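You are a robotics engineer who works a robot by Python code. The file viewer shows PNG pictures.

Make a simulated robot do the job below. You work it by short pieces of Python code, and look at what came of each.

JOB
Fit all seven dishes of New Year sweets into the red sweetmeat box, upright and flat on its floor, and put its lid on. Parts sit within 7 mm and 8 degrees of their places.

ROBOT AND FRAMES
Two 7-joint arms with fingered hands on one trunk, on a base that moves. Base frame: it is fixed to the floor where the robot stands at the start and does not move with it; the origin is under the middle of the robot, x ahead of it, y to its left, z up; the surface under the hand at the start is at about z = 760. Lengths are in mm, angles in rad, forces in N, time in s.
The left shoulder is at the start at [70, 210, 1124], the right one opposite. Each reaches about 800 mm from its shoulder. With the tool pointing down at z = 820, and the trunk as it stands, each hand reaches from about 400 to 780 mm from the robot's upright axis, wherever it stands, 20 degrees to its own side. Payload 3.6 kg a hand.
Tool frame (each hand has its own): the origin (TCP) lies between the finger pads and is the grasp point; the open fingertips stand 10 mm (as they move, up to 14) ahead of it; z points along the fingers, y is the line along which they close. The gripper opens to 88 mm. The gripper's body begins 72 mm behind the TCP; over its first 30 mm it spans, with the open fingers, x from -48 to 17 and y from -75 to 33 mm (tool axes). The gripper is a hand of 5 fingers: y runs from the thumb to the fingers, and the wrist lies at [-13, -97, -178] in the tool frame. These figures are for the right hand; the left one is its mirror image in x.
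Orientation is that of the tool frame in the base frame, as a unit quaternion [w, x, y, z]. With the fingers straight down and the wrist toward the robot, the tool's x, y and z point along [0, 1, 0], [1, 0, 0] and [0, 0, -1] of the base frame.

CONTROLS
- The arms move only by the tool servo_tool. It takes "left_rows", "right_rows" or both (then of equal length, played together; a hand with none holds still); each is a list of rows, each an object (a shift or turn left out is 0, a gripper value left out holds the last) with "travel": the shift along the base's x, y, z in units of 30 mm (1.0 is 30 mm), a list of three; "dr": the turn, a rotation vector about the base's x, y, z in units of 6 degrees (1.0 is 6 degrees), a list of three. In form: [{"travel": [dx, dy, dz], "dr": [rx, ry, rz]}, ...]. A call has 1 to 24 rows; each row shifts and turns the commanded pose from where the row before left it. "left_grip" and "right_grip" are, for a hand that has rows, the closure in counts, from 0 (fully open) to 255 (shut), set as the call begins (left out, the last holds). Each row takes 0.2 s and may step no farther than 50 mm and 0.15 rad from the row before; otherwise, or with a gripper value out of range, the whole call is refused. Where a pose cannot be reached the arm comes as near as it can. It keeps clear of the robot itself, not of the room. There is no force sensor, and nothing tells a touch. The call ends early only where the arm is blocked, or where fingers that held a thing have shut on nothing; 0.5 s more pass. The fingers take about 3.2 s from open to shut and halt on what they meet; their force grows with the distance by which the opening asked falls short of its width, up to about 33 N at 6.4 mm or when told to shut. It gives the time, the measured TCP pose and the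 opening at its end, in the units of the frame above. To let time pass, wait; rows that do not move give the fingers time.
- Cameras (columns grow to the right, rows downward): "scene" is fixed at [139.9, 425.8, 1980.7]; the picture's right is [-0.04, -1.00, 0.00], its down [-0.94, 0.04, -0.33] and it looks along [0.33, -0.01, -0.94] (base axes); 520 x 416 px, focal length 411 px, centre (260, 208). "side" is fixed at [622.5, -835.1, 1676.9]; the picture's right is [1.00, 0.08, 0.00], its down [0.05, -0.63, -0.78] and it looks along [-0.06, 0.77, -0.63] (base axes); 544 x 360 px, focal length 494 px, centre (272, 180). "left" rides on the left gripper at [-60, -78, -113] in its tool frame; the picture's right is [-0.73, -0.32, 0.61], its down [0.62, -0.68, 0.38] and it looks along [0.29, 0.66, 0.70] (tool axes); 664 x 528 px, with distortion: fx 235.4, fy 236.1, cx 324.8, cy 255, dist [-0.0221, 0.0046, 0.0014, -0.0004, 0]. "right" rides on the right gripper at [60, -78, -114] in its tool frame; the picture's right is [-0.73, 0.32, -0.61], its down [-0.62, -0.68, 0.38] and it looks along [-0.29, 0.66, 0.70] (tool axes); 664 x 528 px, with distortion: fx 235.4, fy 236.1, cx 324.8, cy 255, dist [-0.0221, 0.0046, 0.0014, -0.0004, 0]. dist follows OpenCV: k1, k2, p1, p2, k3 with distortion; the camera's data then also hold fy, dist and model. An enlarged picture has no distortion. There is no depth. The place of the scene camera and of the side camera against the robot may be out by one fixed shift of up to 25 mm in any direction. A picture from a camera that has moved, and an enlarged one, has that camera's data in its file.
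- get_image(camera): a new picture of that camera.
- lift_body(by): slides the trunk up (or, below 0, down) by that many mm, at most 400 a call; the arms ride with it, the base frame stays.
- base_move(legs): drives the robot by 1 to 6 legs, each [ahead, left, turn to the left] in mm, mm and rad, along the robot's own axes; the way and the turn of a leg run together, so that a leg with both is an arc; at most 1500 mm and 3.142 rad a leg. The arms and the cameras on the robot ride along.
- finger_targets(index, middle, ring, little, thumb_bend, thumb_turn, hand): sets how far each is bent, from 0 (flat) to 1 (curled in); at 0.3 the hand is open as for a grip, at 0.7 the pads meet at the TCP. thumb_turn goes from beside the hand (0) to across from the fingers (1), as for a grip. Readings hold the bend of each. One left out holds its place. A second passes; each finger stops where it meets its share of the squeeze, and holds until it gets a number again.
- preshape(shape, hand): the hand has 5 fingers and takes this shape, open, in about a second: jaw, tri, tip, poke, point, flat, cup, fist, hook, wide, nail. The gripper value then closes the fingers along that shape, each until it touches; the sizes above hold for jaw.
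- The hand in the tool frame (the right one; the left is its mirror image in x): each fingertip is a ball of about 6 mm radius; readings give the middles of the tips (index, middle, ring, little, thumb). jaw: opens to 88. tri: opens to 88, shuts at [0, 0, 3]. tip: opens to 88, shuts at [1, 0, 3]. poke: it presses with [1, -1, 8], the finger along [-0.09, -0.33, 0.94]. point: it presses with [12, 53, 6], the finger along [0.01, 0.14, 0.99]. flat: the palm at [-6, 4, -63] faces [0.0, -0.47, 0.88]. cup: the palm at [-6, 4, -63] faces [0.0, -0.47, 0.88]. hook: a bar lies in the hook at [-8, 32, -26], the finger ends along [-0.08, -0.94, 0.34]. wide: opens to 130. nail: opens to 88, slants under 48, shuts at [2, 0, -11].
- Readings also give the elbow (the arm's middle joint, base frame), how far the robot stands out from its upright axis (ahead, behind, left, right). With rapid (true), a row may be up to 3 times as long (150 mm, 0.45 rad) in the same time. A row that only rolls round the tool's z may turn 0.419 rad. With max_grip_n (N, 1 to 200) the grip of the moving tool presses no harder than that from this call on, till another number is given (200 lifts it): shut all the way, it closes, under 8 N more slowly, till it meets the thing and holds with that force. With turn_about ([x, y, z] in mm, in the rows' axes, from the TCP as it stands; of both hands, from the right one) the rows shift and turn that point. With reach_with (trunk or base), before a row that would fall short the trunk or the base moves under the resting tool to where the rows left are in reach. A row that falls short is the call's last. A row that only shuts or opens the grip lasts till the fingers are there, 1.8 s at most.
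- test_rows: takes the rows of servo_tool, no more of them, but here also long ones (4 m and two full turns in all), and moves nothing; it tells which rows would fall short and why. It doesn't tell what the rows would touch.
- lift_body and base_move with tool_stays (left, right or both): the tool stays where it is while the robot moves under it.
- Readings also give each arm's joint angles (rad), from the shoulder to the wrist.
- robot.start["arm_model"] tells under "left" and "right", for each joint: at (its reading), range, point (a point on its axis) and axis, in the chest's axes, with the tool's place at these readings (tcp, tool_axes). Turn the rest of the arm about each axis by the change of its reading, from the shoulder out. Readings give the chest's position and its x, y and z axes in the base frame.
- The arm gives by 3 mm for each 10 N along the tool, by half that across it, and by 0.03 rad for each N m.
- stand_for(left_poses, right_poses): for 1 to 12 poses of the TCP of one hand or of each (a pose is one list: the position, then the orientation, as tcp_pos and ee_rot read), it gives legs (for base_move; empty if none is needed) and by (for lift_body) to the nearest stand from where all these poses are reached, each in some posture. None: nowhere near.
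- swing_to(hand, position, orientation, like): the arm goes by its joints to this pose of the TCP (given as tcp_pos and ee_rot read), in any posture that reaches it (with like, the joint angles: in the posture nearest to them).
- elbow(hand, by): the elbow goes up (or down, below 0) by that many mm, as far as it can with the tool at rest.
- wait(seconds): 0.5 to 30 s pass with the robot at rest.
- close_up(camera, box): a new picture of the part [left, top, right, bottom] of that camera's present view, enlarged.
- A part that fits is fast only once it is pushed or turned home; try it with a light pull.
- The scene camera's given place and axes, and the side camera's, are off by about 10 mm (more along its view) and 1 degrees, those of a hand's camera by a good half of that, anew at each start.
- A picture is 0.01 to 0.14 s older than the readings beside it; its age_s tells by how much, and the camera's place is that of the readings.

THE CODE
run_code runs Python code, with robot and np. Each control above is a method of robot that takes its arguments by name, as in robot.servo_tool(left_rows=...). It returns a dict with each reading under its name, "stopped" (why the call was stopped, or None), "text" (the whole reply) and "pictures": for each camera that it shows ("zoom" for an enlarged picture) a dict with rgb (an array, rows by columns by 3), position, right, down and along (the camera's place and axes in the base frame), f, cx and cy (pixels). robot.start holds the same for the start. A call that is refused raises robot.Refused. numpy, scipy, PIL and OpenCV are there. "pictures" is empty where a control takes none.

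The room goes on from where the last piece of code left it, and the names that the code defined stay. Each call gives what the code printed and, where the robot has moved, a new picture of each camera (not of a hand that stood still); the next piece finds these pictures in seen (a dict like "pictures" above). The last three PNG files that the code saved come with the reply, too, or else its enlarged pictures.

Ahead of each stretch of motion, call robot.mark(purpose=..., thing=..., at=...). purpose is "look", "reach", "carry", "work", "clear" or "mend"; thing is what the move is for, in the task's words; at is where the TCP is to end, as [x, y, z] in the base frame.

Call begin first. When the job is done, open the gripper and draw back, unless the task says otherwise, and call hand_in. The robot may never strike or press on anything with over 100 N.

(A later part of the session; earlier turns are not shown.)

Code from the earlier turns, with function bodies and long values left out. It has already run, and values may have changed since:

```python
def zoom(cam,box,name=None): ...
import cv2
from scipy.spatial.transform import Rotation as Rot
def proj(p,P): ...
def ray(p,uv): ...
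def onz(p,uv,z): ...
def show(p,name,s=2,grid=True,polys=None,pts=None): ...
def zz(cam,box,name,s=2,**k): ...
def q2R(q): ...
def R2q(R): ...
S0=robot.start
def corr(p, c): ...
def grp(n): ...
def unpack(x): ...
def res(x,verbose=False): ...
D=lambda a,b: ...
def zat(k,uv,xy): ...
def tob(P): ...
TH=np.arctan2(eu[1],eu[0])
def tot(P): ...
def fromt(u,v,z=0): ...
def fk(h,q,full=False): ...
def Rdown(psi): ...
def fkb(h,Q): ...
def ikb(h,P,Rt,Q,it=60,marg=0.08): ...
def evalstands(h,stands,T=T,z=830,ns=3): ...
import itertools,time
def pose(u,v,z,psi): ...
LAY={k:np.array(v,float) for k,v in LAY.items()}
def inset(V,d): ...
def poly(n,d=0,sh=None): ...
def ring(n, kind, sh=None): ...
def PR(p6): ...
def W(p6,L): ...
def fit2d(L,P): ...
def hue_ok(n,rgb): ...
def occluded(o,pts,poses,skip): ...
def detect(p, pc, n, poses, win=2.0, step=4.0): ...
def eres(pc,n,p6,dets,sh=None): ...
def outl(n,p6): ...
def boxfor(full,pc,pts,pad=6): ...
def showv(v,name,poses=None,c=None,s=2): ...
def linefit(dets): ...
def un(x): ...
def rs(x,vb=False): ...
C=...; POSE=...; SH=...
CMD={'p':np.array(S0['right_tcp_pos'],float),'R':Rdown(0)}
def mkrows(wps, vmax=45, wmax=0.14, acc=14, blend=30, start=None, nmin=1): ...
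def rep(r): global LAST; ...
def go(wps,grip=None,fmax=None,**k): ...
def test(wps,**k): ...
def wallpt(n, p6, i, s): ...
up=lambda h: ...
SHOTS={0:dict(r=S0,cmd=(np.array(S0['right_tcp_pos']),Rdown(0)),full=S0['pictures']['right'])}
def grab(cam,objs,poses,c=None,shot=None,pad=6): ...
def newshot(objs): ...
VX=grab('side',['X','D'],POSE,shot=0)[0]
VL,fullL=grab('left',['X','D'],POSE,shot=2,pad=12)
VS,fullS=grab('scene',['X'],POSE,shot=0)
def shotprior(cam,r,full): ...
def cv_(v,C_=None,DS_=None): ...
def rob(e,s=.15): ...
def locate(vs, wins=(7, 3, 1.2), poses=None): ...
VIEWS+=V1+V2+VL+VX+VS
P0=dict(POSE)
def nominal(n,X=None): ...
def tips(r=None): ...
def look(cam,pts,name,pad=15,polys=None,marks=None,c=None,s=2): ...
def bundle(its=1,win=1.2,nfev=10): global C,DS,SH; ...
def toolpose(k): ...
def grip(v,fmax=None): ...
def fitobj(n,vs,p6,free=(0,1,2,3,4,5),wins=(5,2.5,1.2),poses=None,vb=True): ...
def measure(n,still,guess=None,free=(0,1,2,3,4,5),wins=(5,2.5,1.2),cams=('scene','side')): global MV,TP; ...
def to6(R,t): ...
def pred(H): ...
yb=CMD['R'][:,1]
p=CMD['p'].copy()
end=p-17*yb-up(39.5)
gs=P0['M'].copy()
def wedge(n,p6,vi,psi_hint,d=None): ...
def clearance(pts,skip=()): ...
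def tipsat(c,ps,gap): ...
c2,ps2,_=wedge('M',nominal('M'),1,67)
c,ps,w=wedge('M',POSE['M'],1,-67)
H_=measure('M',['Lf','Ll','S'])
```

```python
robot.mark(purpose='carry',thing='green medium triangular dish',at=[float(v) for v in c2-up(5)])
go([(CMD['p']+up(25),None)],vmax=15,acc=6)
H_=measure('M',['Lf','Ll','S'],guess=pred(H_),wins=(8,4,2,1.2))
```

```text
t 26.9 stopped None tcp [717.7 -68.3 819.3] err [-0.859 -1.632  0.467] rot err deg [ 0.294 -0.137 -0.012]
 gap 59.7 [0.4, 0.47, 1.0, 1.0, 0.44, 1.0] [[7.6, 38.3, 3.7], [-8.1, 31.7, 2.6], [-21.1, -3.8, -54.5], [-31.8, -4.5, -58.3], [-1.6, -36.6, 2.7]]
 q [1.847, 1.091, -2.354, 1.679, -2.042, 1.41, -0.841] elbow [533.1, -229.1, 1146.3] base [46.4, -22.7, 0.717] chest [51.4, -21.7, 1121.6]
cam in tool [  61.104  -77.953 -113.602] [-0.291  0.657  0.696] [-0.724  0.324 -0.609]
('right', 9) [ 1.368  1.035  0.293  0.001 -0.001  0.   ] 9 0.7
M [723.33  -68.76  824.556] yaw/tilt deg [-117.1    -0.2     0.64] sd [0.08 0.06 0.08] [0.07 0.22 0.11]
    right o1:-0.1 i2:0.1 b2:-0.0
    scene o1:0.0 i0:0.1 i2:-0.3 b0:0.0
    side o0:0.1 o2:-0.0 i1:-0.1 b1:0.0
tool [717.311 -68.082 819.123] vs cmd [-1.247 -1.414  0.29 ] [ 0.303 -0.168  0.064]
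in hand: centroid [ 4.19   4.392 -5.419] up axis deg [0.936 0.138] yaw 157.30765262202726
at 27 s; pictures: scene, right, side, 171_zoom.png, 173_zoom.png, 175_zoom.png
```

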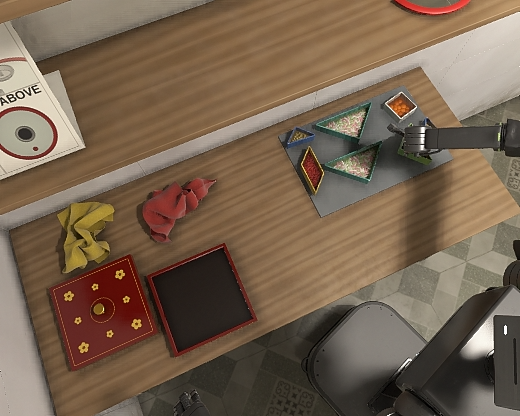

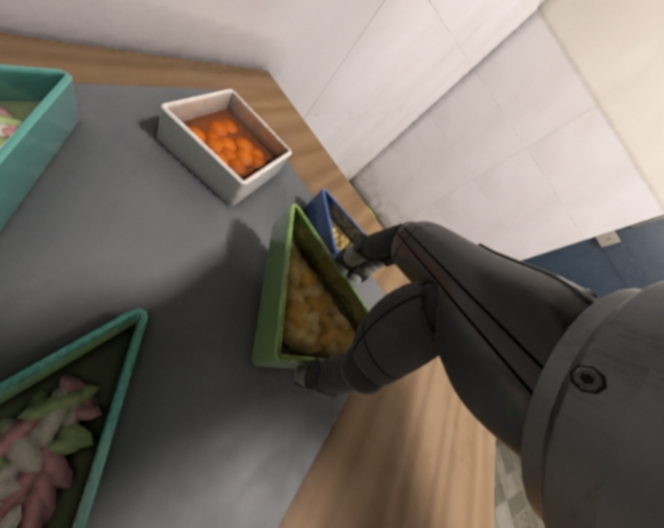

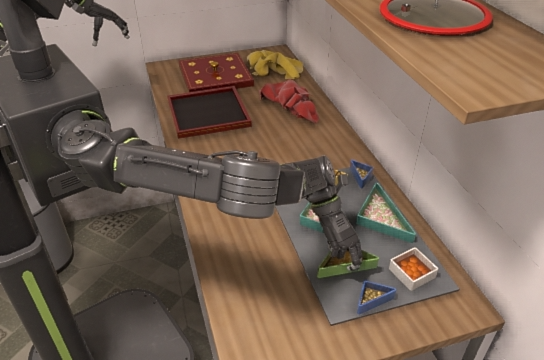

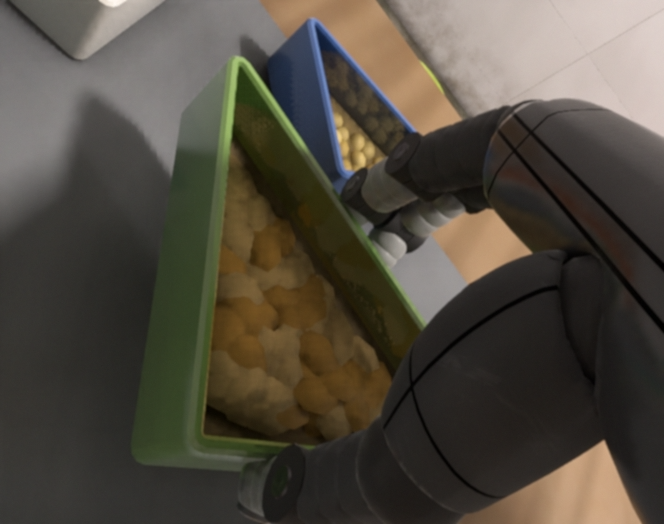

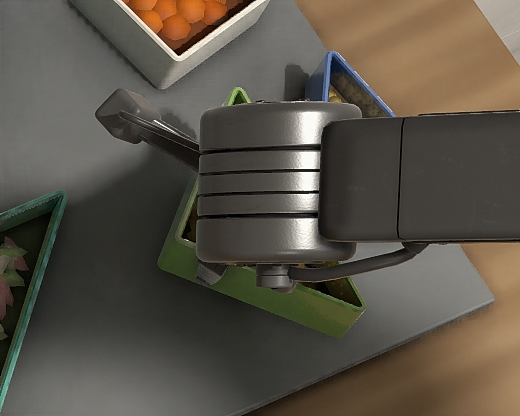

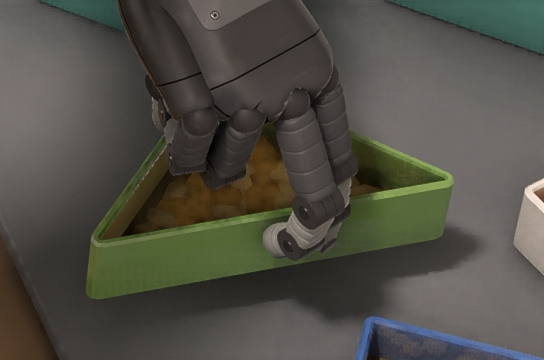

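```python
def toolfor(p6,H):
    R=PR(p6)@H[0].T;return p6[:3]-R@H[1],R
FD=14.0  # floor depth under the box rim
def slot(n,du=0,dv=0,dz=0,dyaw=0):
    X=POSE['X'];return np.r_[W(X,[np.r_[LAY[n].mean(0)*SH['A']/4+[du,dv],SH['H']-FD+dz]])[0],X[3]+np.radians(dyaw),0,0]
def inbox(n,p6=None):
    p6=POSE[n] if p6 is None else p6;X=POSE['X'];d=PR(X).T@(p6[:3]-slot(n)[:3]);t=PR(X).T@np.r_[p6[4:6],0]
    return np.round(np.r_[d,np.degrees((p6[3]-X[3]+np.pi)%(2*np.pi)-np.pi),np.degrees(t[:2])],2)
def rz(a): return Rot.from_rotvec([0,0,np.radians(a)]).as_matrix()
ph,Rh=toolfor(slot('M',4,4,FD+10),H_)
wps=[(CMD['p']+up(28),rz(6)@CMD['R']),(np.r_[ph[:2],845],Rh),(ph,None)]
test(wps,blend=18)
r=go(wps,blend=18)
H_=measure('M',['X','D'],guess=pred(H_),wins=(6,3,1.2));print(inbox('M'))
showv(MV[0],'a');showv(MV[1],'b');showv(SHOTS[len(SHOTS)-1]['views'][0],'c')
```

```text
21 rows: every row is in reach
right fingertips at the last pose, as now bent (base frame): [[243.0, 536.0, 818.0], [258.0, 530.0, 819.0], [271.0, 493.0, 876.0], [281.0, 492.0, 880.0], [249.0, 462.0, 819.0]]
t 32.2 stopped None tcp [248.2 497.3 821.4] err [-1.759 -1.859  0.156] rot err deg [-0.264 -0.13  -0.036]
 gap 60.1 [0.4, 0.47, 1.0, 1.0, 0.44, 1.0] [[7.6, 38.3, 3.7], [-7.7, 31.9, 2.6], [-21.1, -3.8, -54.5], [-31.8, -4.5, -58.3], [-1.6, -36.6, 2.7]]
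 q [1.306, -0.291, -1.653, 1.03, -2.164, 0.885, -2.47] elbow [373.1, 130.5, 1044.0] base [46.4, -22.7, 0.717] chest [50.4, -19.5, 1122.7]
cam in tool [  58.095  -76.391 -114.436] [-0.289  0.657  0.696] [-0.726  0.322 -0.607]
('right', 10) [ 1.108 -1.115  1.846  0.    -0.001  0.   ] 8 8.9
M [245.93  505.412 827.103] yaw/tilt deg [21.25 -0.6  -0.21] sd [0.09 0.09 0.21] [0.12 0.25 0.2 ]
    right o1:0.1 i0:0.1 i2:-0.1 b0:0.1 b2:0.1
    scene o1:-0.1 i2:0.0 b2:-0.1
    side 
tool [250.227 500.826 821.548] vs cmd [0.267 1.667 0.304] [-0.18   0.039 -0.07 ]
in hand: centroid [ 4.484  4.492 -5.483] up axis deg [1.197 0.557] yaw 157.56777453934325
[ 4.65  5.67 24.36 -0.33 -0.64  0.02]
at 32 s; pictures: scene, right, side, a.png, b.png, c.png
```

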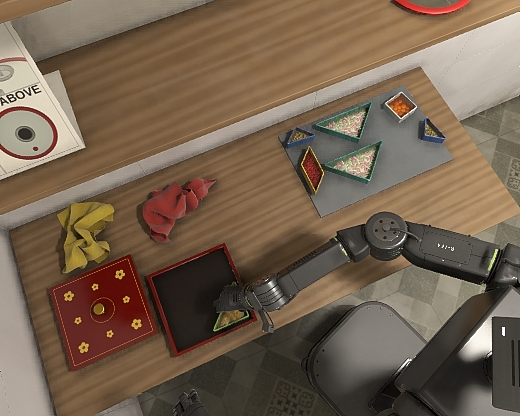

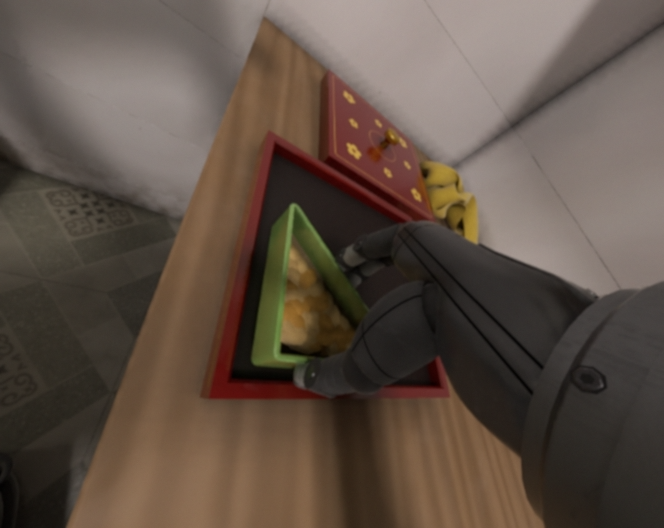

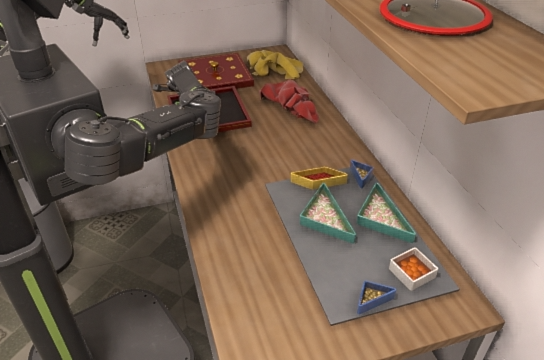

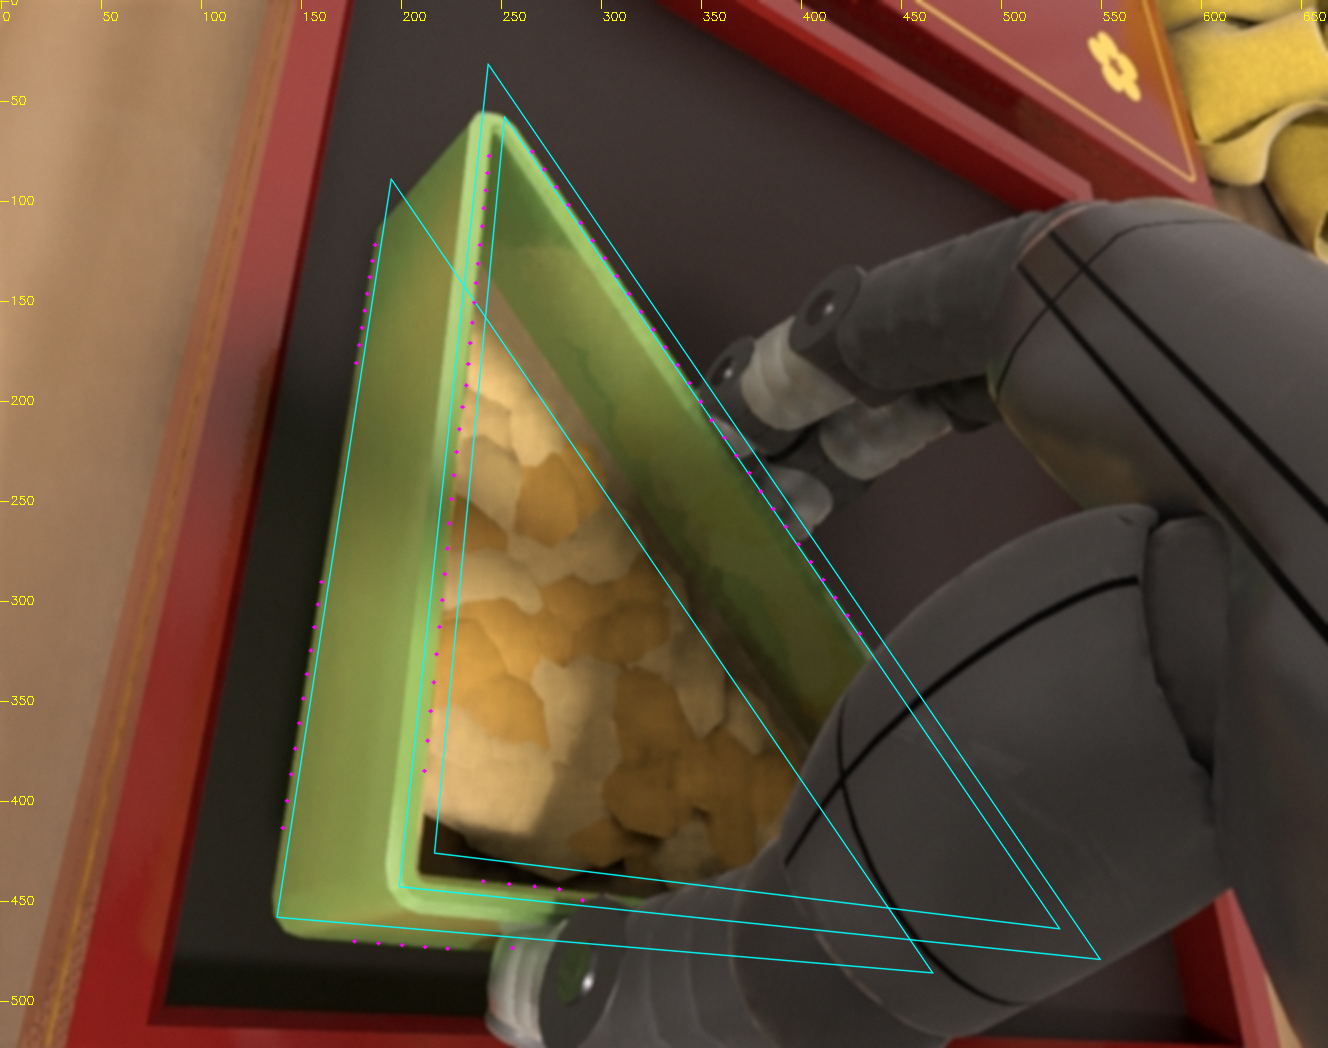

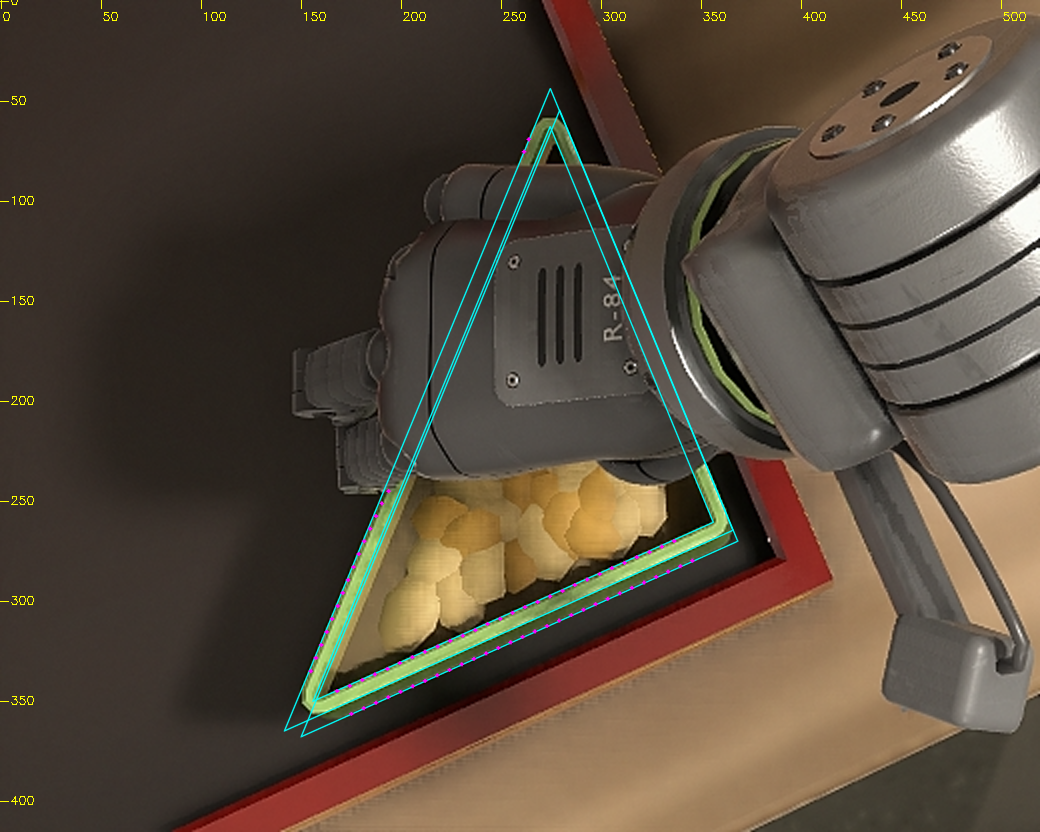

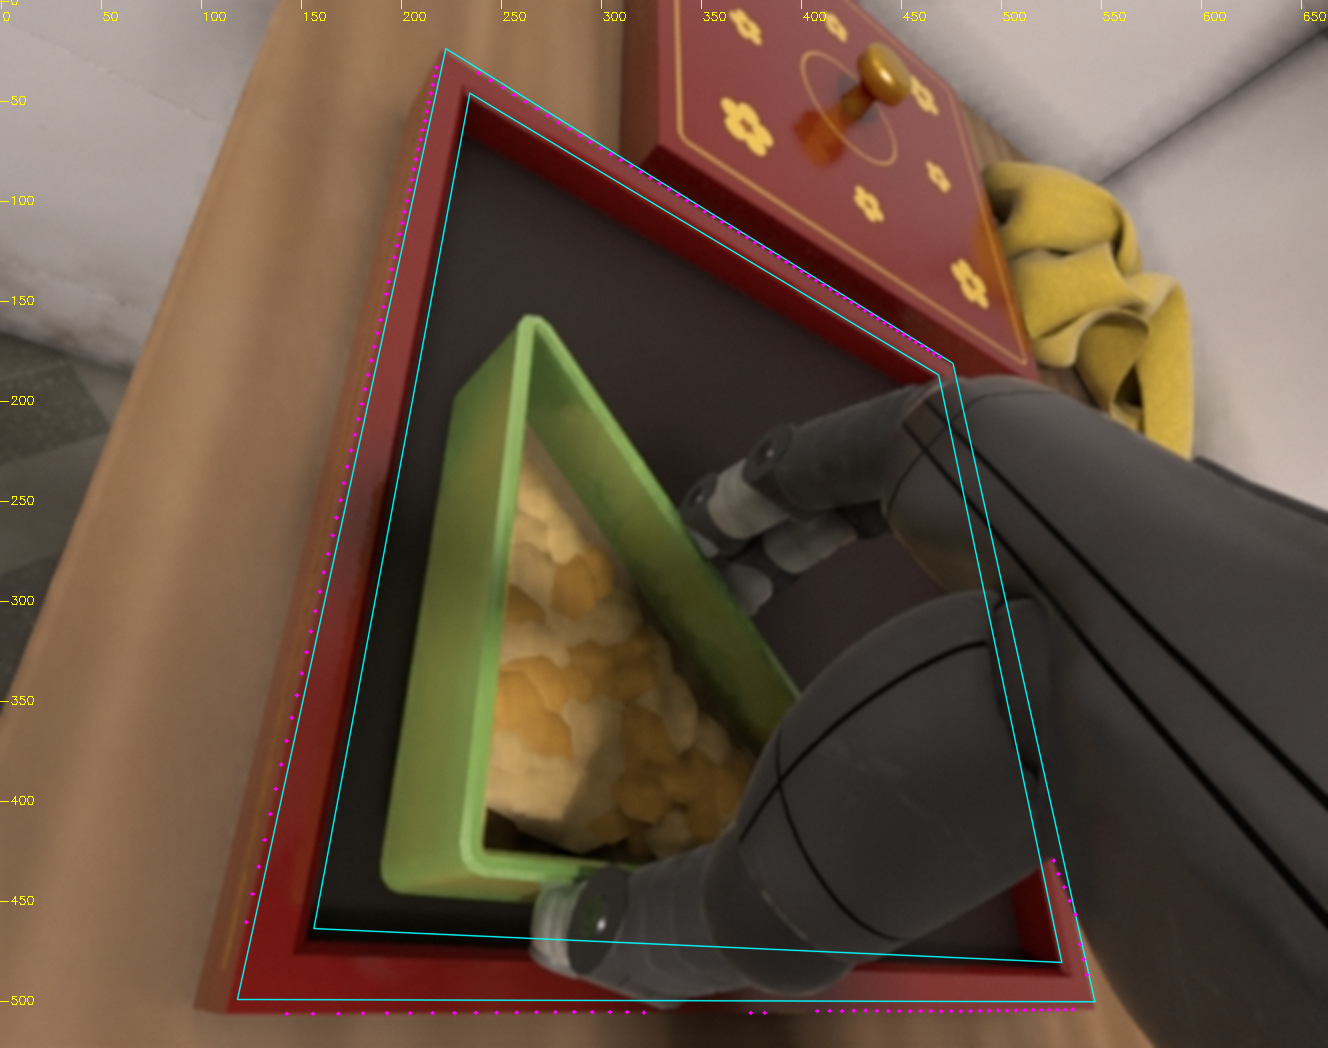

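```python
_showv=showv
def showv(v,name,poses=None,s=2): _showv(v,name,poses,cv_(v),s)
def profile(v,i,z,ds,ts=np.linspace(-30,30,25)):
    pc=corr(v['p'],cv_(v));no=np.array([(0,1),(-1,0),(0,-1),(1,0)][i]);e=np.array([-no[1],no[0]])
    L=np.array([[np.r_[no*d+e*t,z] for t in ts] for d in ds]);uv=proj(pc,W(POSE['X'],L.reshape(-1,3))).reshape(len(ds),len(ts),2).astype(np.float32)-.5
    pr=np.median(cv2.remap(v['p']['rgb'].astype(np.float32),uv[...,0],uv[...,1],cv2.INTER_LINEAR),1)
    o=PR(POSE['X']).T@(pc['position']-POSE['X'][:3]);return pr,(o[:2]@no-110)/o[2]
k=len(SHOTS)-1
for nm,v in [('right',SHOTS[k]['views'][0]),('scene',VS[0]),('side',VX[0]),('left2',VL[0]),('left0',[v for v in VIEWS if v['cam']=='left' and v['obj']=='X'][0])]:
    for i in range(4):
        ds=np.arange(80,116,.1);pr,tn=profile(v,i,0,ds,np.linspace(-95,-70,15) if nm=='right' and i==2 else np.linspace(-30,30,25))
        red=pr[:,0]-(pr[:,1]+pr[:,2])/2;fr=red/(pr.sum(1)+20);b=np.median(red[:20]);j=np.argmax(fr>.2)
        hi=red[j:j+12].max();lo=np.median(red[max(0,j-25):max(1,j-12)]);jj=max(0,j-12)+np.argmax(red[max(0,j-12):]>(hi+lo)/2)
        print(nm,i,'tan',round(tn,2),'edge',round(ds[j],1),round(ds[jj],1), 'depth if 110.3:',round((ds[jj]-110.3)/tn,1))
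```

```text
right 0 tan -1.46 edge 89.9 90.1 depth if 110.3: 13.8
right 1 tan 0.3 edge 110.8 111.1 depth if 110.3: 2.7
right 2 tan 0.04 edge 110.1 110.6 depth if 110.3: 7.5
right 3 tan -1.72 edge 80.0 80.3 depth if 110.3: 17.4
scene 0 tan -0.17 edge 107.6 107.9 depth if 110.3: 13.9
scene 1 tan 0.08 edge 110.0 110.4 depth if 110.3: 1.3
scene 2 tan -0.01 edge 109.3 109.9 depth if 110.3: 27.1
scene 3 tan -0.27 edge 106.2 106.5 depth if 110.3: 14.3
side 0 tan -1.79 edge 84.1 84.4 depth if 110.3: 14.4
side 1 tan 0.11 edge 110.5 110.7 depth if 110.3: 3.6
side 2 tan 1.54 edge 112.2 112.2 depth if 110.3: 1.2
side 3 tan -0.37 edge 105.4 105.5 depth if 110.3: 13.1
left2 0 tan -0.4 edge 104.4 104.8 depth if 110.3: 13.8
left2 1 tan 0.56 edge 111.1 111.6 depth if 110.3: 2.3
left2 2 tan -0.19 edge 107.6 108.1 depth if 110.3: 11.4
left2 3 tan -1.15 edge 93.7 94.2 depth if 110.3: 14.0
left0 0 tan -0.81 edge 99.0 99.4 depth if 110.3: 13.5
left0 1 tan -0.04 edge 80.0 80.5 depth if 110.3: 662.8
left0 2 tan 0.22 edge 110.2 110.8 depth if 110.3: 2.3
left0 3 tan -0.55 edge 80.0 80.5 depth if 110.3: 54.5
at 32 s; pictures: none, as the robot has not moved
```

```python
def cmdfor(p6,H=None):
    p,R=toolfor(p6,H or H_);return CMD['p']+p-TP[0],R@TP[1].T@CMD['R']
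def gaps(n,others,p6=None):
    p6=POSE[n] if p6 is None else p6
    A=W(p6,np.c_[poly(n,3.3),np.zeros(len(LAY[n]))]);L=(A-POSE['X'][:3])@PR(POSE['X']);out={}
    for nm,d in (('far',110.3-L[:,0].max()),('near',110.3+L[:,0].min()),('left',110.3-L[:,1].max()),('right',110.3+L[:,1].min())):
        if d<13: out[nm]=round(float(d-3.3),1)
    for m in others:
        if m==n or m in 'XD': continue
        B=W(POSE[m],np.c_[poly(m,3.3),np.zeros(len(LAY[m]))])
        ds=sorted([-cv2.pointPolygonTest(P_[:,:2].astype(np.float32),(float(q[0]),float(q[1])),True)-6.6 for P_,Q_ in((A,B),(B,A)) for q in Q_])
        if ds[0]<12: out[m]=[round(d,1) for d in ds if d<ds[0]+3]
    return out
wps=[cmdfor(slot('M',2.5,2.5,FD+1)),cmdfor(slot('M',1.5,1.5,2.5)),cmdfor(slot('M',-1.2,-1.2,0.2))]
go(wps,vmax=8,acc=3,blend=3)
H_=measure('M',['X','D'],guess=slot('M',-1,-1,0),wins=(4,2,1.2),cams=('scene',));print(inbox('M'),gaps('M',[]))
showv(MV[0],'a');showv(MV[1],'b')
```

```text
t 33.9 stopped None tcp [247.3 490.1 798.8] err [ 0.244 -0.599  1.781] rot err deg [-0.287 -0.123  0.202]
 gap 59.9 [0.4, 0.47, 1.0, 1.0, 0.44, 0.99] [[7.6, 38.3, 3.7], [-7.7, 31.9, 2.6], [-21.1, -3.8, -54.5], [-31.8, -4.5, -58.3], [-0.2, -35.7, 3.3]]
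 q [1.218, -0.262, -1.623, 1.065, -2.271, 0.878, -2.466] elbow [372.6, 123.8, 1022.9] base [46.4, -22.7, 0.717] chest [48.6, -19.7, 1123.1]
cam in tool [  60.257  -79.484 -113.864] [-0.289  0.66   0.693] [-0.728  0.319 -0.608]
('right', 11) [ 1.433 -1.723  3.763 -0.    -0.002  0.   ] 6 1.1
M [242.761 497.077 803.671] yaw/tilt deg [21.28 -0.04  0.21] sd [0.11 0.15 0.31] [0.2  0.41 0.4 ]
    right o1:0.0 i0:0.1 i2:-0.1
    scene o1:-0.6 i2:0.2
tool [247.451 492.681 797.729] vs cmd [0.395 1.982 0.71 ] [-0.008  0.125  0.096]
in hand: centroid [ 4.873  4.416 -5.778] up axis deg [1.071 0.769] yaw 158.03527003656652
[-1.37 -0.91  0.93 -0.3   0.04  0.21] {'near': -0.5, 'right': -0.2}
at 34 s; pictures: scene, right, side, a.png, b.png
```

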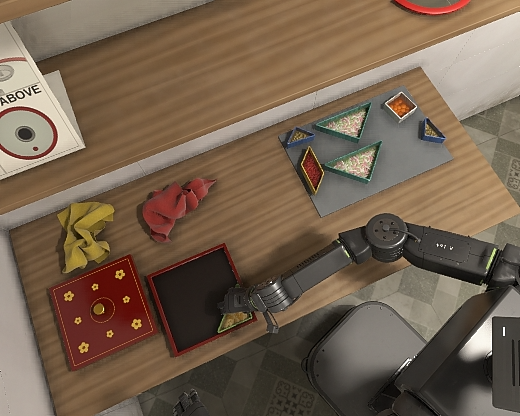

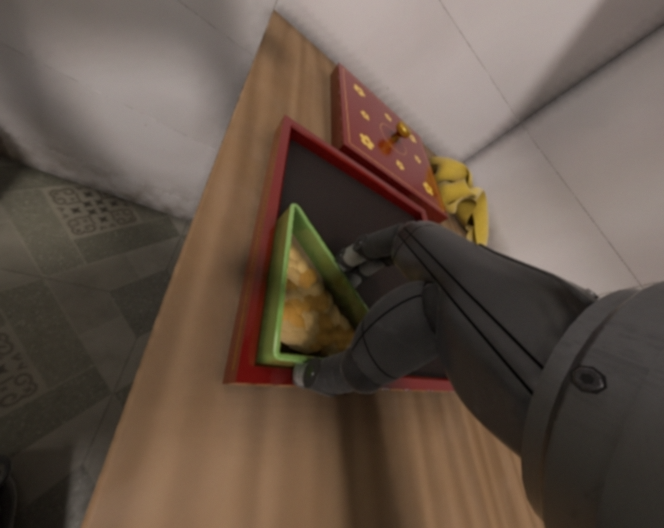

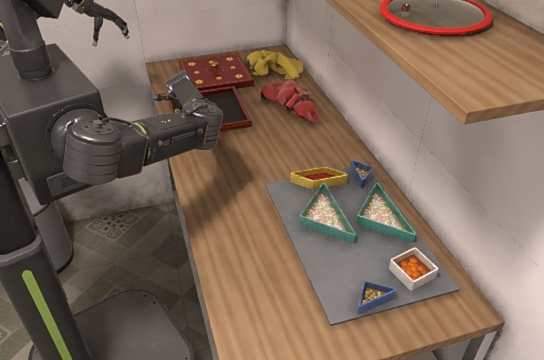

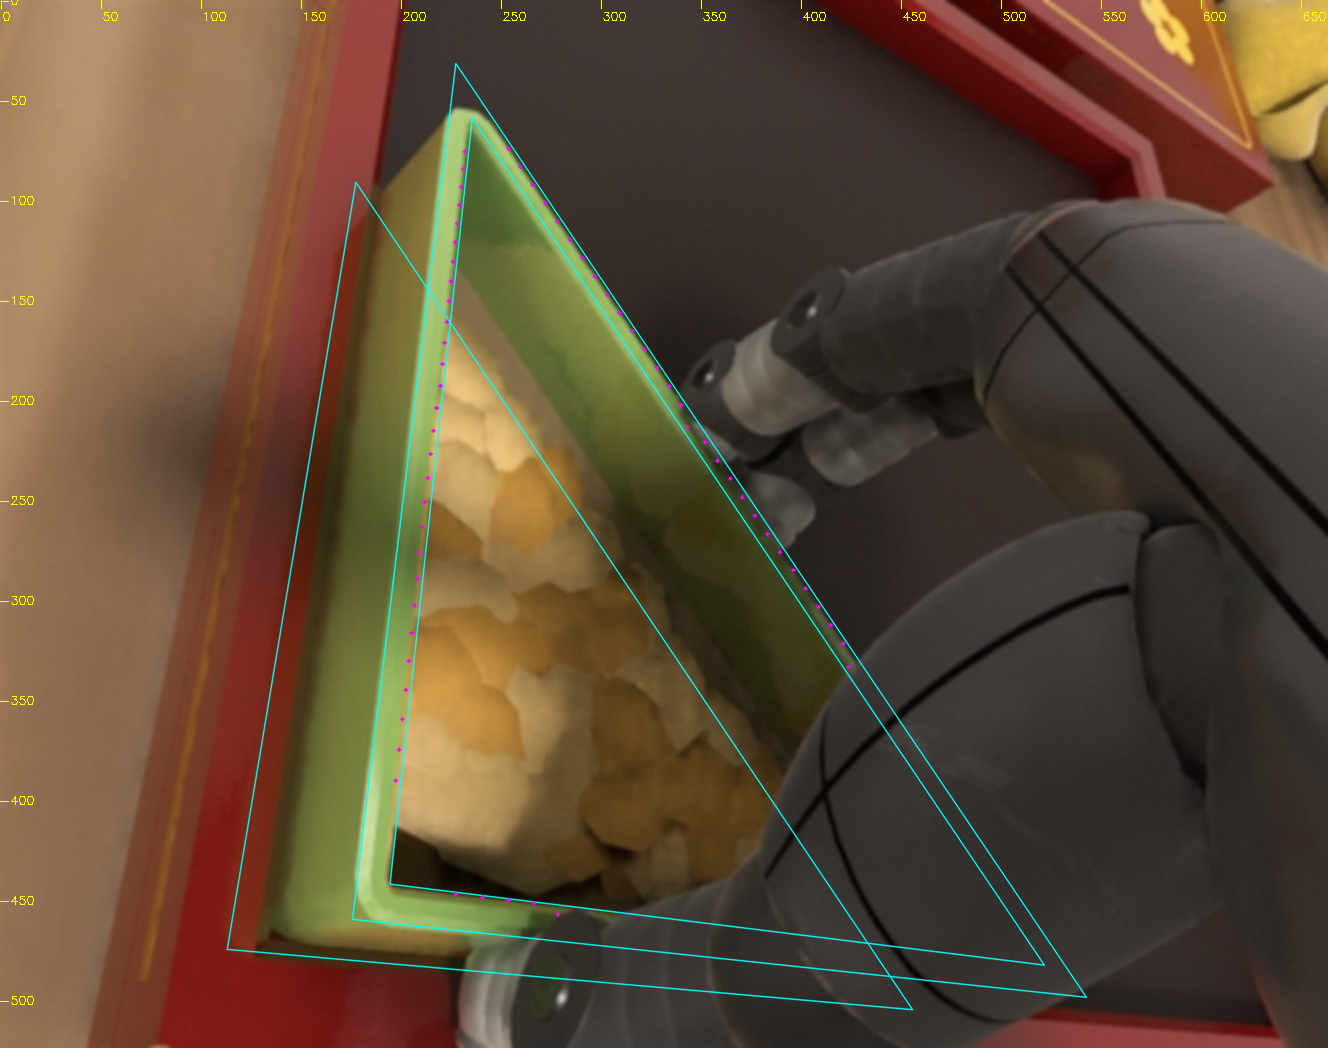

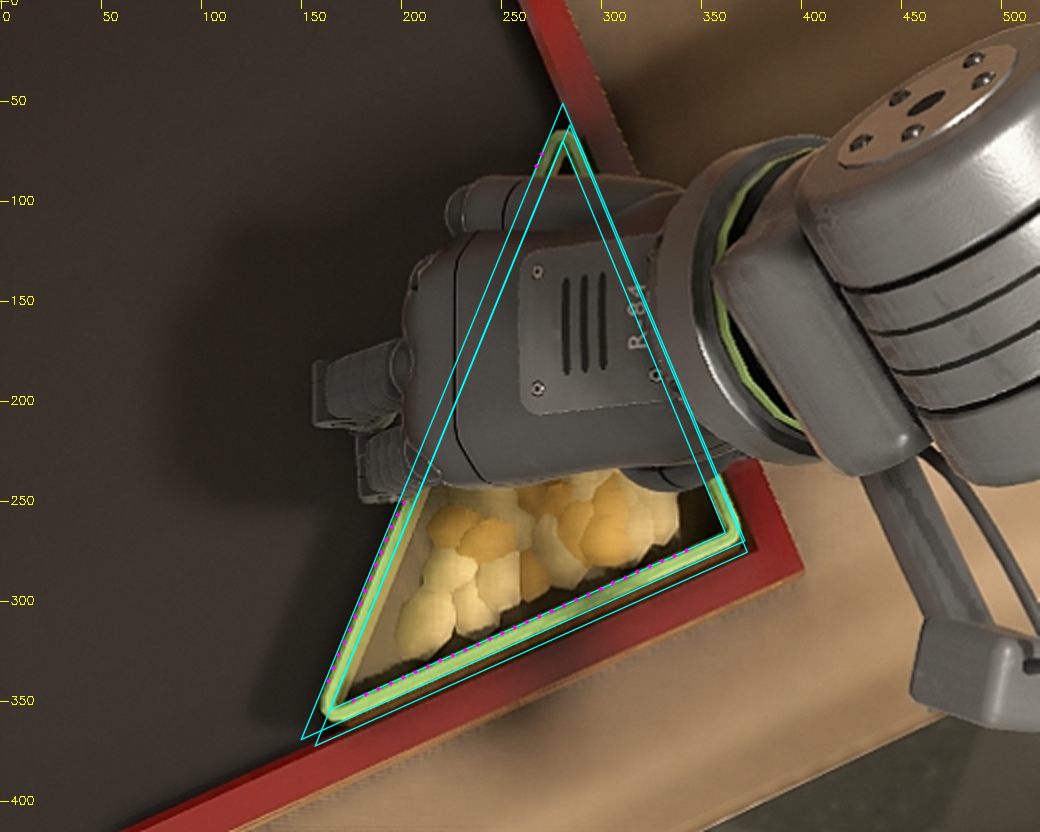

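```python
robot.mark(purpose='clear',thing='green medium triangular dish',at=[float(v) for v in CMD['p']+up(40)])
grip(45)
def refitX():
    vs=grab('scene',['X'],POSE,shot=-1)[0];POSE['X']=fitobj('X',vs,POSE['X'],(0,1,3),wins=(4,1.2))
refitX()
H_=measure('M',['X','D'],wins=(3,1.2),cams=('scene',));print(inbox('M'),gaps('M',[]))
sd=corr(S0['pictures']['side'],C[1])
for z in(80,150): print([tot(onz(sd,uv,z)[0]) for uv in [(130+199*160/544,250),(130+283*160/544,358)]])
def Rt(psi,roll=0,pitch=0):
    return Rdown(psi)@Rot.from_rotvec([0,np.radians(roll),0]).as_matrix()@Rot.from_rotvec([np.radians(pitch),0,0]).as_matrix()
print('wrist',Rt(np.radians(77),15)@[-13,-97,-178],Rt(0,0,10)@[-13,-97,-178])
def evalst(stands,T,z=825,marg=0.1):
    P=[];R=[]
    for (u,v,th,zc) in stands:
        Rb=rz(th)
        for t in T.values(): P.append(Rb.T@np.array([t[0]-u,t[1]-v,z-zc]));R.append(Rt(np.radians(t[2]-th),*t[3:]))
    P=np.array(P);R=np.array(R)
    return np.min([ikb('right',P,R,np.tile(q,(len(P),1)),it=50,marg=marg)[1] for q in [[1.2,.4,-1.3,1.2,-2,1.,-1.7],[1.6,1.2,-2.,1.2,-2,1.,-1.]]],0).reshape(len(stands),-1)
for n,vi,h in [('Bi',2,77),('P',1,67),('Bo',0,20),('Ll',0,22),('Lf',0,22)]:
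    c,ps,w=wedge(n,POSE[n],vi,h);c2,ps2,_=wedge(n,slot(n),vi,h+(90 if n=='Ll' else 0));print(n,tot(c),np.degrees(ps-TH)%360,w,tot(c2),np.degrees(ps2-TH)%360)
print(tot(POSE['S'][:3]),np.degrees(POSE['S'][3]-TH),tot(slot('S')[:3]))
```

```text
t 35.4 stopped None tcp [247.5 489.8 798.9] err [ 0.444 -0.899  1.881] rot err deg [-0.058 -0.009  0.086]
 gap 75.9 [0.34, 0.37, 0.96, 0.98, 0.37, 0.99] [[7.1, 42.4, 3.6], [-7.4, 42.3, 2.7], [-21.1, -5.1, -47.4], [-30.9, -7.4, -54.1], [-1.2, -42.5, 3.2]]
 q [1.218, -0.26, -1.623, 1.066, -2.272, 0.878, -2.464] elbow [372.6, 123.8, 1022.9] base [46.4, -22.7, 0.717] chest [48.5, -19.9, 1123.1]
X [284.857 593.501 785.707] yaw/tilt deg [21.55  0.    0.  ] sd [0.11 0.08 0.  ] [0.05 0.   0.  ]
    scene o0:-0.0 o2:-0.0 o3:-0.0
cam in tool [  60.326  -79.347 -113.963] [-0.29   0.658  0.695] [-0.726  0.322 -0.608]
('right', 12) [ 1.588 -1.591  3.055 -0.001 -0.002 -0.   ] 6 1.3
M [242.803 496.854 803.513] yaw/tilt deg [21.55  0.13  0.09] sd [0.1  0.13 0.29] [0.17 0.41 0.38]
    right o1:0.0 i0:0.1 i2:-0.1
    scene o1:-0.2 i2:0.1
tool [247.653 491.621 798.232] vs cmd [0.597 0.923 1.213] [-0.022  0.136  0.076]
in hand: centroid [ 5.031  5.238 -5.104] up axis deg [1.205 0.586] yaw 157.74776838854055
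[-1.34 -1.16  0.77 -0.01  0.15  0.03] {'near': -0.3, 'right': -0.1}
[array([348.184, 492.902,  80.   ]), array([349.848, -36.221,  80.   ])]
[array([345.092, 426.608, 150.   ]), array([346.682, -78.96 , 150.   ])]
wrist [  35.304 -107.702  168.57 ] [-64.617 -13.    192.14 ]
Bi [ 678.896 -417.716  799.833] 77.49864782226014 44.75982425178168 [485.429 414.87  802.742] 67.63295975112158
P [712.428  -4.027 799.833] 66.5989491723193 68.69636996240082 [513.797 371.032 802.742] 67.63295975112158
Bo [833.589 -19.526 799.833] 18.37969917634437 44.75982425178168 [393.224 506.648 802.742] 22.632959751121525
Ll [ 666.677 -156.763  799.833] 23.095156740573202 92.63291567301997 [486.768 514.943 802.742] 112.63295975112153
Lf [ 805.214 -196.612  799.833] 23.26581355646033 92.63291567301995 [548.401 443.637 802.742] 22.63295975112152
[ 797.554 -376.141  799.833] 58.82672256548169 [426.971 448.346 802.742]
at 35 s; pictures: scene, right, side, 201_zoom.png, 202_zoom.png, 204_zoom.png
```

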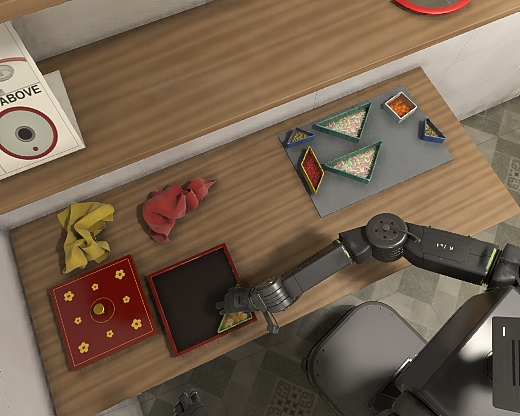

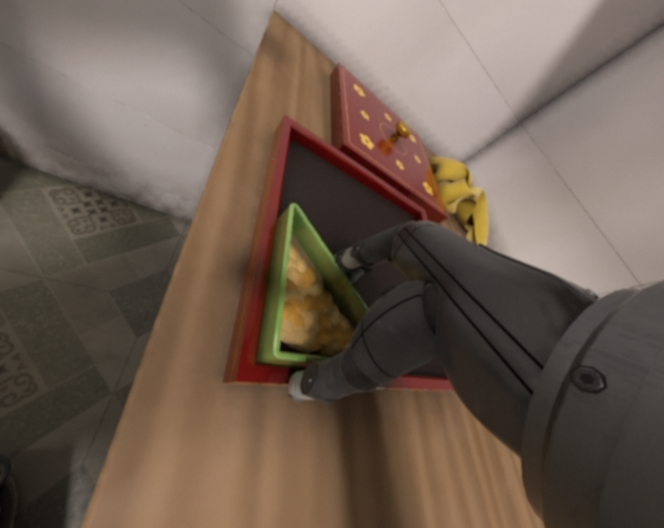

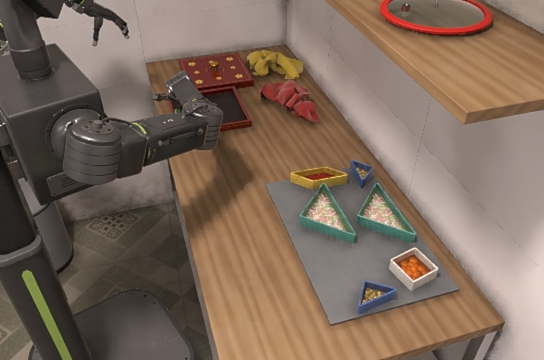

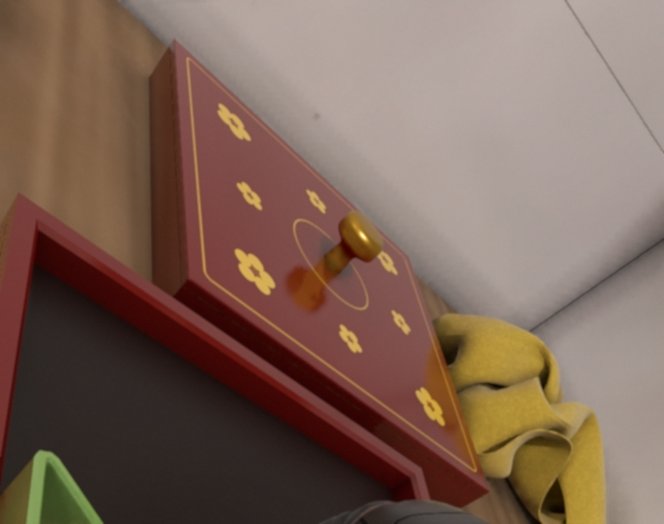

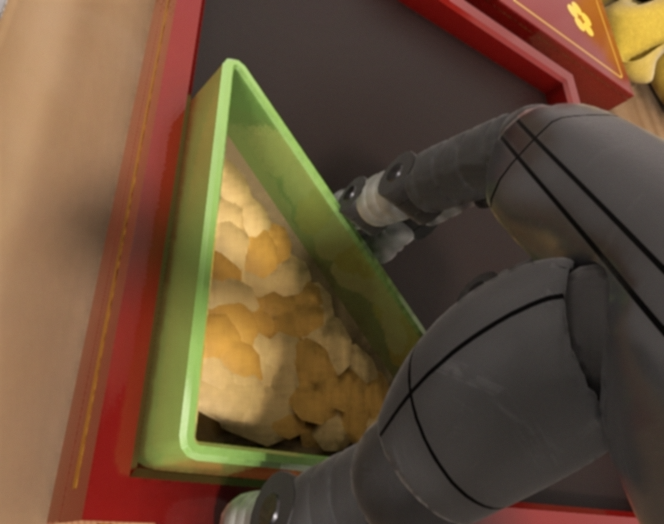

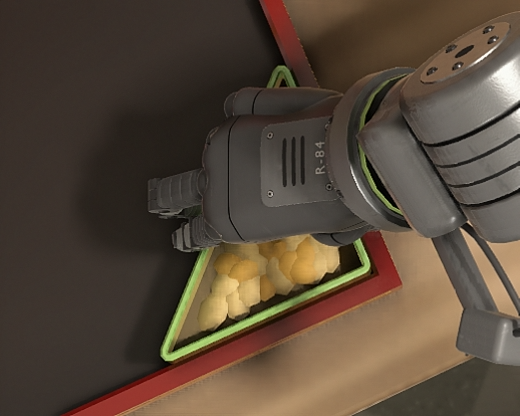

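```python
for roll in (0,-8,-14):
    TT={'Sp':(798,-376,14,roll),'Sq':(427,448,135,roll),'Bp':(679,-418,77.5,roll),'Bq':(485,415,67.5,roll),'Pp':(730,-10,67,0),'Pq':(532,365,67.5,0)}
    st=list(itertools.product([33],range(-140,60,20),[35,40,45,50,55,60,65,70],[1070,1122]))
    E=evalst(st,TT);s=E.sum(1);print(roll,[st[i] for i in np.where(s<.5)[0]])
    for i in np.argsort(s)[:3]: print('  ',st[i],np.round(E[i]))
TT={'Pp':(730,-10,67,0),'Pq':(532,365,67.5,0),'Bp':(834,-20,18),'Bq':(393,507,22.5),'Lp':(667,-157,23),'Lq':(487,515,112.5),'Fp':(805,-197,23),'Fq':(540,444,22.5),'F2':(590,450,0)}
st=list(itertools.product([33],range(-40,240,20),[35,40,45,50,55,60,65,70],[1122]))
E=evalst(st,TT);s=E.sum(1);print([st[i][1:3] for i in np.where(s<.5)[0]])
```

```text
0 []
   (33, -80, 55, 1122) [49.  7.  0.  0.  0.  0.]
   (33, -60, 55, 1122) [60.  0. 10.  0.  0.  0.]
   (33, -60, 55, 1070) [58.  0. 15.  0.  0.  0.]
-8 []
   (33, -80, 55, 1122) [22.  0.  0.  0.  0.  0.]
   (33, -60, 55, 1122) [33.  0.  0.  0.  0.  0.]
   (33, -40, 50, 1122) [33.  0.  0.  0.  0.  0.]
-14 []
   (33, -80, 55, 1122) [4. 0. 0. 0. 0. 0.]
   (33, -60, 55, 1122) [12.  0.  0.  0.  0.  0.]
   (33, -40, 50, 1122) [15.  0.  0.  0.  0.  0.]
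[]
at 35 s; pictures: none, as the robot has not moved
```

```python
def sol1(st,t,z=825,marg=0.02):
    u,v,th,zc=st;P=rz(th).T@np.array([t[0]-u,t[1]-v,z-zc]);R=Rt(np.radians(t[2]-th),*t[3:])
    Q0=np.array([[1.2,.4,-1.3,1.2,-2,1.,-1.7],[1.6,1.2,-2.,1.2,-2,1.,-1.],[0.,1.0,-.8,1.,-1.,.8,-.5],[1.6,1.9,-2.,.8,-2,1.,-1.]])
    Q,e=ikb('right',np.tile(P,(4,1)),np.tile(R,(4,1,1)),Q0,it=120,marg=marg);return Q,e
for t in [(798,-376,14,-8),(798,-376,-76,0),(679,-418,77.5,-8),(427,448,135,-8)]:
    Q,e=sol1((33,-80,55,1122),t);print(t);print(np.c_[Q,e].round(2))
E=evalst(st,TT,marg=.05);s=E.sum(1)
for i in np.argsort(s)[:8]: print('  ',st[i],np.round(E[i]))
for roll in (0,-8,-14):
    print(roll,evalst([(35,-38,19.7,1122),(35,-38,19.7,1080),(35,-38,30,1122),(35,-38,40,1122),(35,-80,40,1122),(35,-80,50,1080)],{'Sp':(798,-376,14,roll),'Sq':(427,448,135,roll),'Bp':(679,-418,77.5,roll),'Bq':(485,415,67.5,roll)},marg=.05).round())
```

```text
(798, -376, 14, -8)
[[ 1.27  1.97 -1.89  1.29 -1.57  0.38 -2.98 17.69]
 [ 1.27  1.97 -1.89  1.29 -1.57  0.38 -2.98 17.69]
 [-0.34  1.94 -1.22  1.18 -1.99 -0.36 -1.8   0.  ]
 [ 1.27  1.97 -1.89  1.29 -1.57  0.38 -2.98 17.69]]
(798, -376, -76, 0)
[[ 0.91  1.67 -1.5   1.04 -1.89  1.2  -1.28  0.  ]
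 [ 1.72  1.69 -2.15  1.04 -2.04  1.29 -1.32  0.  ]
 [ 0.18  1.7  -0.93  1.04 -1.75  1.12 -1.26  0.  ]
 [ 1.43  1.68 -1.93  1.04 -1.98  1.26 -1.3   0.  ]]
(679, -418, 77.5, -8)
[[ 0.12  1.83 -1.9   0.99 -2.27 -1.26 -2.58  0.  ]
 [ 0.32  1.85 -1.98  0.99 -2.39 -1.21 -2.54  0.  ]
 [-0.51  1.8  -1.58  0.99  1.18  1.39  0.48  0.  ]
 [ 1.47  2.1  -2.08  0.99 -0.44  1.13  1.15  0.  ]]
(427, 448, 135, -8)
[[  1.69   0.12  -2.55   0.92  -2.84  -0.56  -1.79  44.42]
 [  1.59   0.07  -2.33   0.69  -0.26   0.74   1.75   0.  ]
 [  1.19   0.12  -1.04   0.69  -1.69   1.1    2.05   0.  ]
 [ -1.13   2.55   0.74   1.68  -0.6    0.29   2.02 153.15]]
   (33, 100, 70, 1122) [ 0.  0.  0.  0.  0. 38.  0.  0.  0.]
   (33, 80, 70, 1122) [ 0.  0.  5.  0.  0. 42.  0.  0.  0.]
   (33, 120, 70, 1122) [ 0.  0.  0.  0.  0. 36. 14.  0.  0.]
   (33, 80, 60, 1122) [ 0.  0.  0.  0.  0. 52.  0.  0.  0.]
   (33, 120, 65, 1122) [ 0.  0. 14.  0.  0. 38.  0.  0.  0.]
   (33, 140, 60, 1122) [ 0.  0. 16.  0.  0. 39.  0.  0.  0.]
   (33, 40, 65, 1122) [ 0.  0.  0.  0.  0. 55.  0.  0.  0.]
   (33, 180, 65, 1122) [ 0.  0.  0.  0.  0. 33. 23.  0.  0.]
0 [[ 42. 133.  38.  48.]
 [ 41. 139.  50.  44.]
 [ 40.  88.  42.   0.]
 [ 45.  71.   0.   0.]
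 [ 26.  89.   0.   0.]
 [ 37.  16.   0.   0.]]
-8 [[ 23. 117.  18.  63.]
 [ 23. 112.   0.  58.]
 [ 19.  36.   0.   0.]
 [ 23.   3.   0.   0.]
 [  5.  35.   0.   0.]
 [ 15.   0.   0.   0.]]
-14 [[ 8. 78.  2. 59.]
 [ 9. 77.  0. 61.]
 [ 6. 25.  0.  0.]
 [ 6.  0.  0.  0.]
 [ 0. 23.  0.  0.]
 [ 0.  0.  0.  0.]]
at 35 s; pictures: none, as the robot has not moved
```

```python
def evalst(stands,T,z=825,marg=0.08,ret=False):
    P=[];R=[]
    for (u,v,th,zc) in stands:
        Rb=rz(th)
        for t in T.values(): P.append(Rb.T@np.array([t[0]-u,t[1]-v,z-zc]));R.append(Rt(np.radians(t[2]-th),*t[3:]))
    P=np.array(P);R=np.array(R);Es=[];Qs=[]
    for q in [[1.2,.4,-1.3,1.2,1.3,-1.,0.],[1.4,1.4,-1.8,1.2,1.5,-1.,0.],[.6,1.2,-1.,1.2,1.5,-1.,0.]]:
        Q,e=ikb('right',P,R,np.tile(q,(len(P),1)),it=60,marg=marg);e=e+100*((Q[:,5]>0)|(Q[:,4]<-.5));Es.append(e);Qs.append(Q)
    Es=np.array(Es)
    if ret: return np.c_[np.array(Qs)[np.round(Es).argmin(0),np.arange(len(P))],Es.min(0)]
    return Es.min(0).reshape(len(stands),-1)
for roll in (0,-8):
    TA={'Sp':(798,-376,14,roll),'Sq':(427,448,135,roll),'Bp':(679,-418,77.5,roll),'Bq':(485,415,67.5,roll),'Pp':(730,-10,67,0),'Pq':(532,365,67.5,0)}
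    st=list(itertools.product([33],range(-140,60,20),[35,40,45,50,55,60,65,70],[1122]))
    E=evalst(st,TA);s=E.sum(1);print(roll,[st[i][1:3] for i in np.where(s<.5)[0]])
    for i in np.argsort(s)[:3]: print('  ',st[i],np.round(E[i]))
st=list(itertools.product([33],range(-40,240,20),[35,40,45,50,55,60,65,70],[1122]))
E=evalst(st,TT);s=E.sum(1);print([st[i][1:3] for i in np.where(s<.5)[0]])
print(evalst([(35,-38,48,1122)],TA,ret=True).round(2))
print(evalst([(35,60,60,1122)],TT,ret=True).round(2))
```

```text
0 []
   (33, -120, 70, 1122) [0. 0. 2. 0. 0. 0.]
   (33, -100, 65, 1122) [0. 0. 3. 0. 0. 0.]
   (33, -80, 60, 1122) [0. 0. 5. 0. 0. 0.]
-8 [(-140, 70), (-120, 65), (-120, 70), (-100, 60), (-100, 65), (-100, 70), (-80, 55), (-80, 60), (-80, 65), (-60, 50), (-60, 55), (-60, 60), (-40, 45), (-40, 50), (-40, 55), (-20, 40), (-20, 45), (-20, 50), (0, 35)]
   (33, -140, 70, 1122) [0. 0. 0. 0. 0. 0.]
   (33, -80, 65, 1122) [0. 0. 0. 0. 0. 0.]
   (33, -40, 45, 1122) [0. 0. 0. 0. 0. 0.]
[(-40, 65), (-40, 70), (-20, 60), (-20, 65), (-20, 70), (0, 55), (0, 60), (0, 65), (0, 70), (20, 50), (20, 55), (20, 60), (20, 65), (40, 45), (40, 50), (40, 55), (40, 60), (40, 65), (60, 40), (60, 45), (60, 50), (60, 55), (60, 60), (60, 65), (80, 35), (80, 40), (80, 45), (80, 50), (80, 55), (80, 60), (80, 65), (100, 35), (100, 40), (100, 45), (100, 50), (100, 55), (100, 60), (100, 65), (120, 35), (120, 40), (120, 45), (120, 50), (120, 55), (120, 60), (120, 65), (140, 35), (140, 40), (140, 45), (140, 50), (140, 55), (140, 60), (160, 35), (160, 40), (160, 45), (160, 55)]
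[[ 0.99  1.78 -1.7   1.08  2.18 -0.39 -0.4   0.  ]
 [ 1.22  0.12 -1.25  0.82  1.59 -1.04 -1.04  0.  ]
 [ 1.67  1.96 -2.12  0.83  2.56 -1.25 -1.97  0.  ]
 [ 1.25  0.3  -1.45  1.28  0.75 -1.08  0.73  0.  ]
 [ 0.91  1.46 -1.22  1.48  1.85 -0.67 -0.51  0.  ]
 [ 1.19  0.53 -1.36  1.39  0.89 -0.97  0.62  0.  ]]
[[ 1.28  1.94 -1.82  1.48  2.4  -0.63 -1.1   0.  ]
 [ 1.02  1.18 -1.3   1.96  0.82 -0.94  0.83  0.  ]
 [ 0.72  1.77 -1.37  1.29  1.66 -0.38  0.39  0.  ]
 [ 1.7   0.26 -2.14  1.57  1.09 -1.33  2.13  0.  ]
 [ 1.39  2.42 -1.96  1.82  1.56 -0.4   0.03  0.  ]
 [ 1.14  0.65 -1.22  1.25  1.5  -0.94 -0.46  0.  ]
 [ 1.7   2.04 -2.03  1.04  2.05 -0.66 -0.58  0.  ]
 [ 1.48  0.75 -1.83  1.65  0.81 -1.33  1.77  0.  ]
 [ 1.64  0.58 -2.09  1.35  1.09 -1.32  2.    0.  ]]
at 35 s; pictures: none, as the robot has not moved
```

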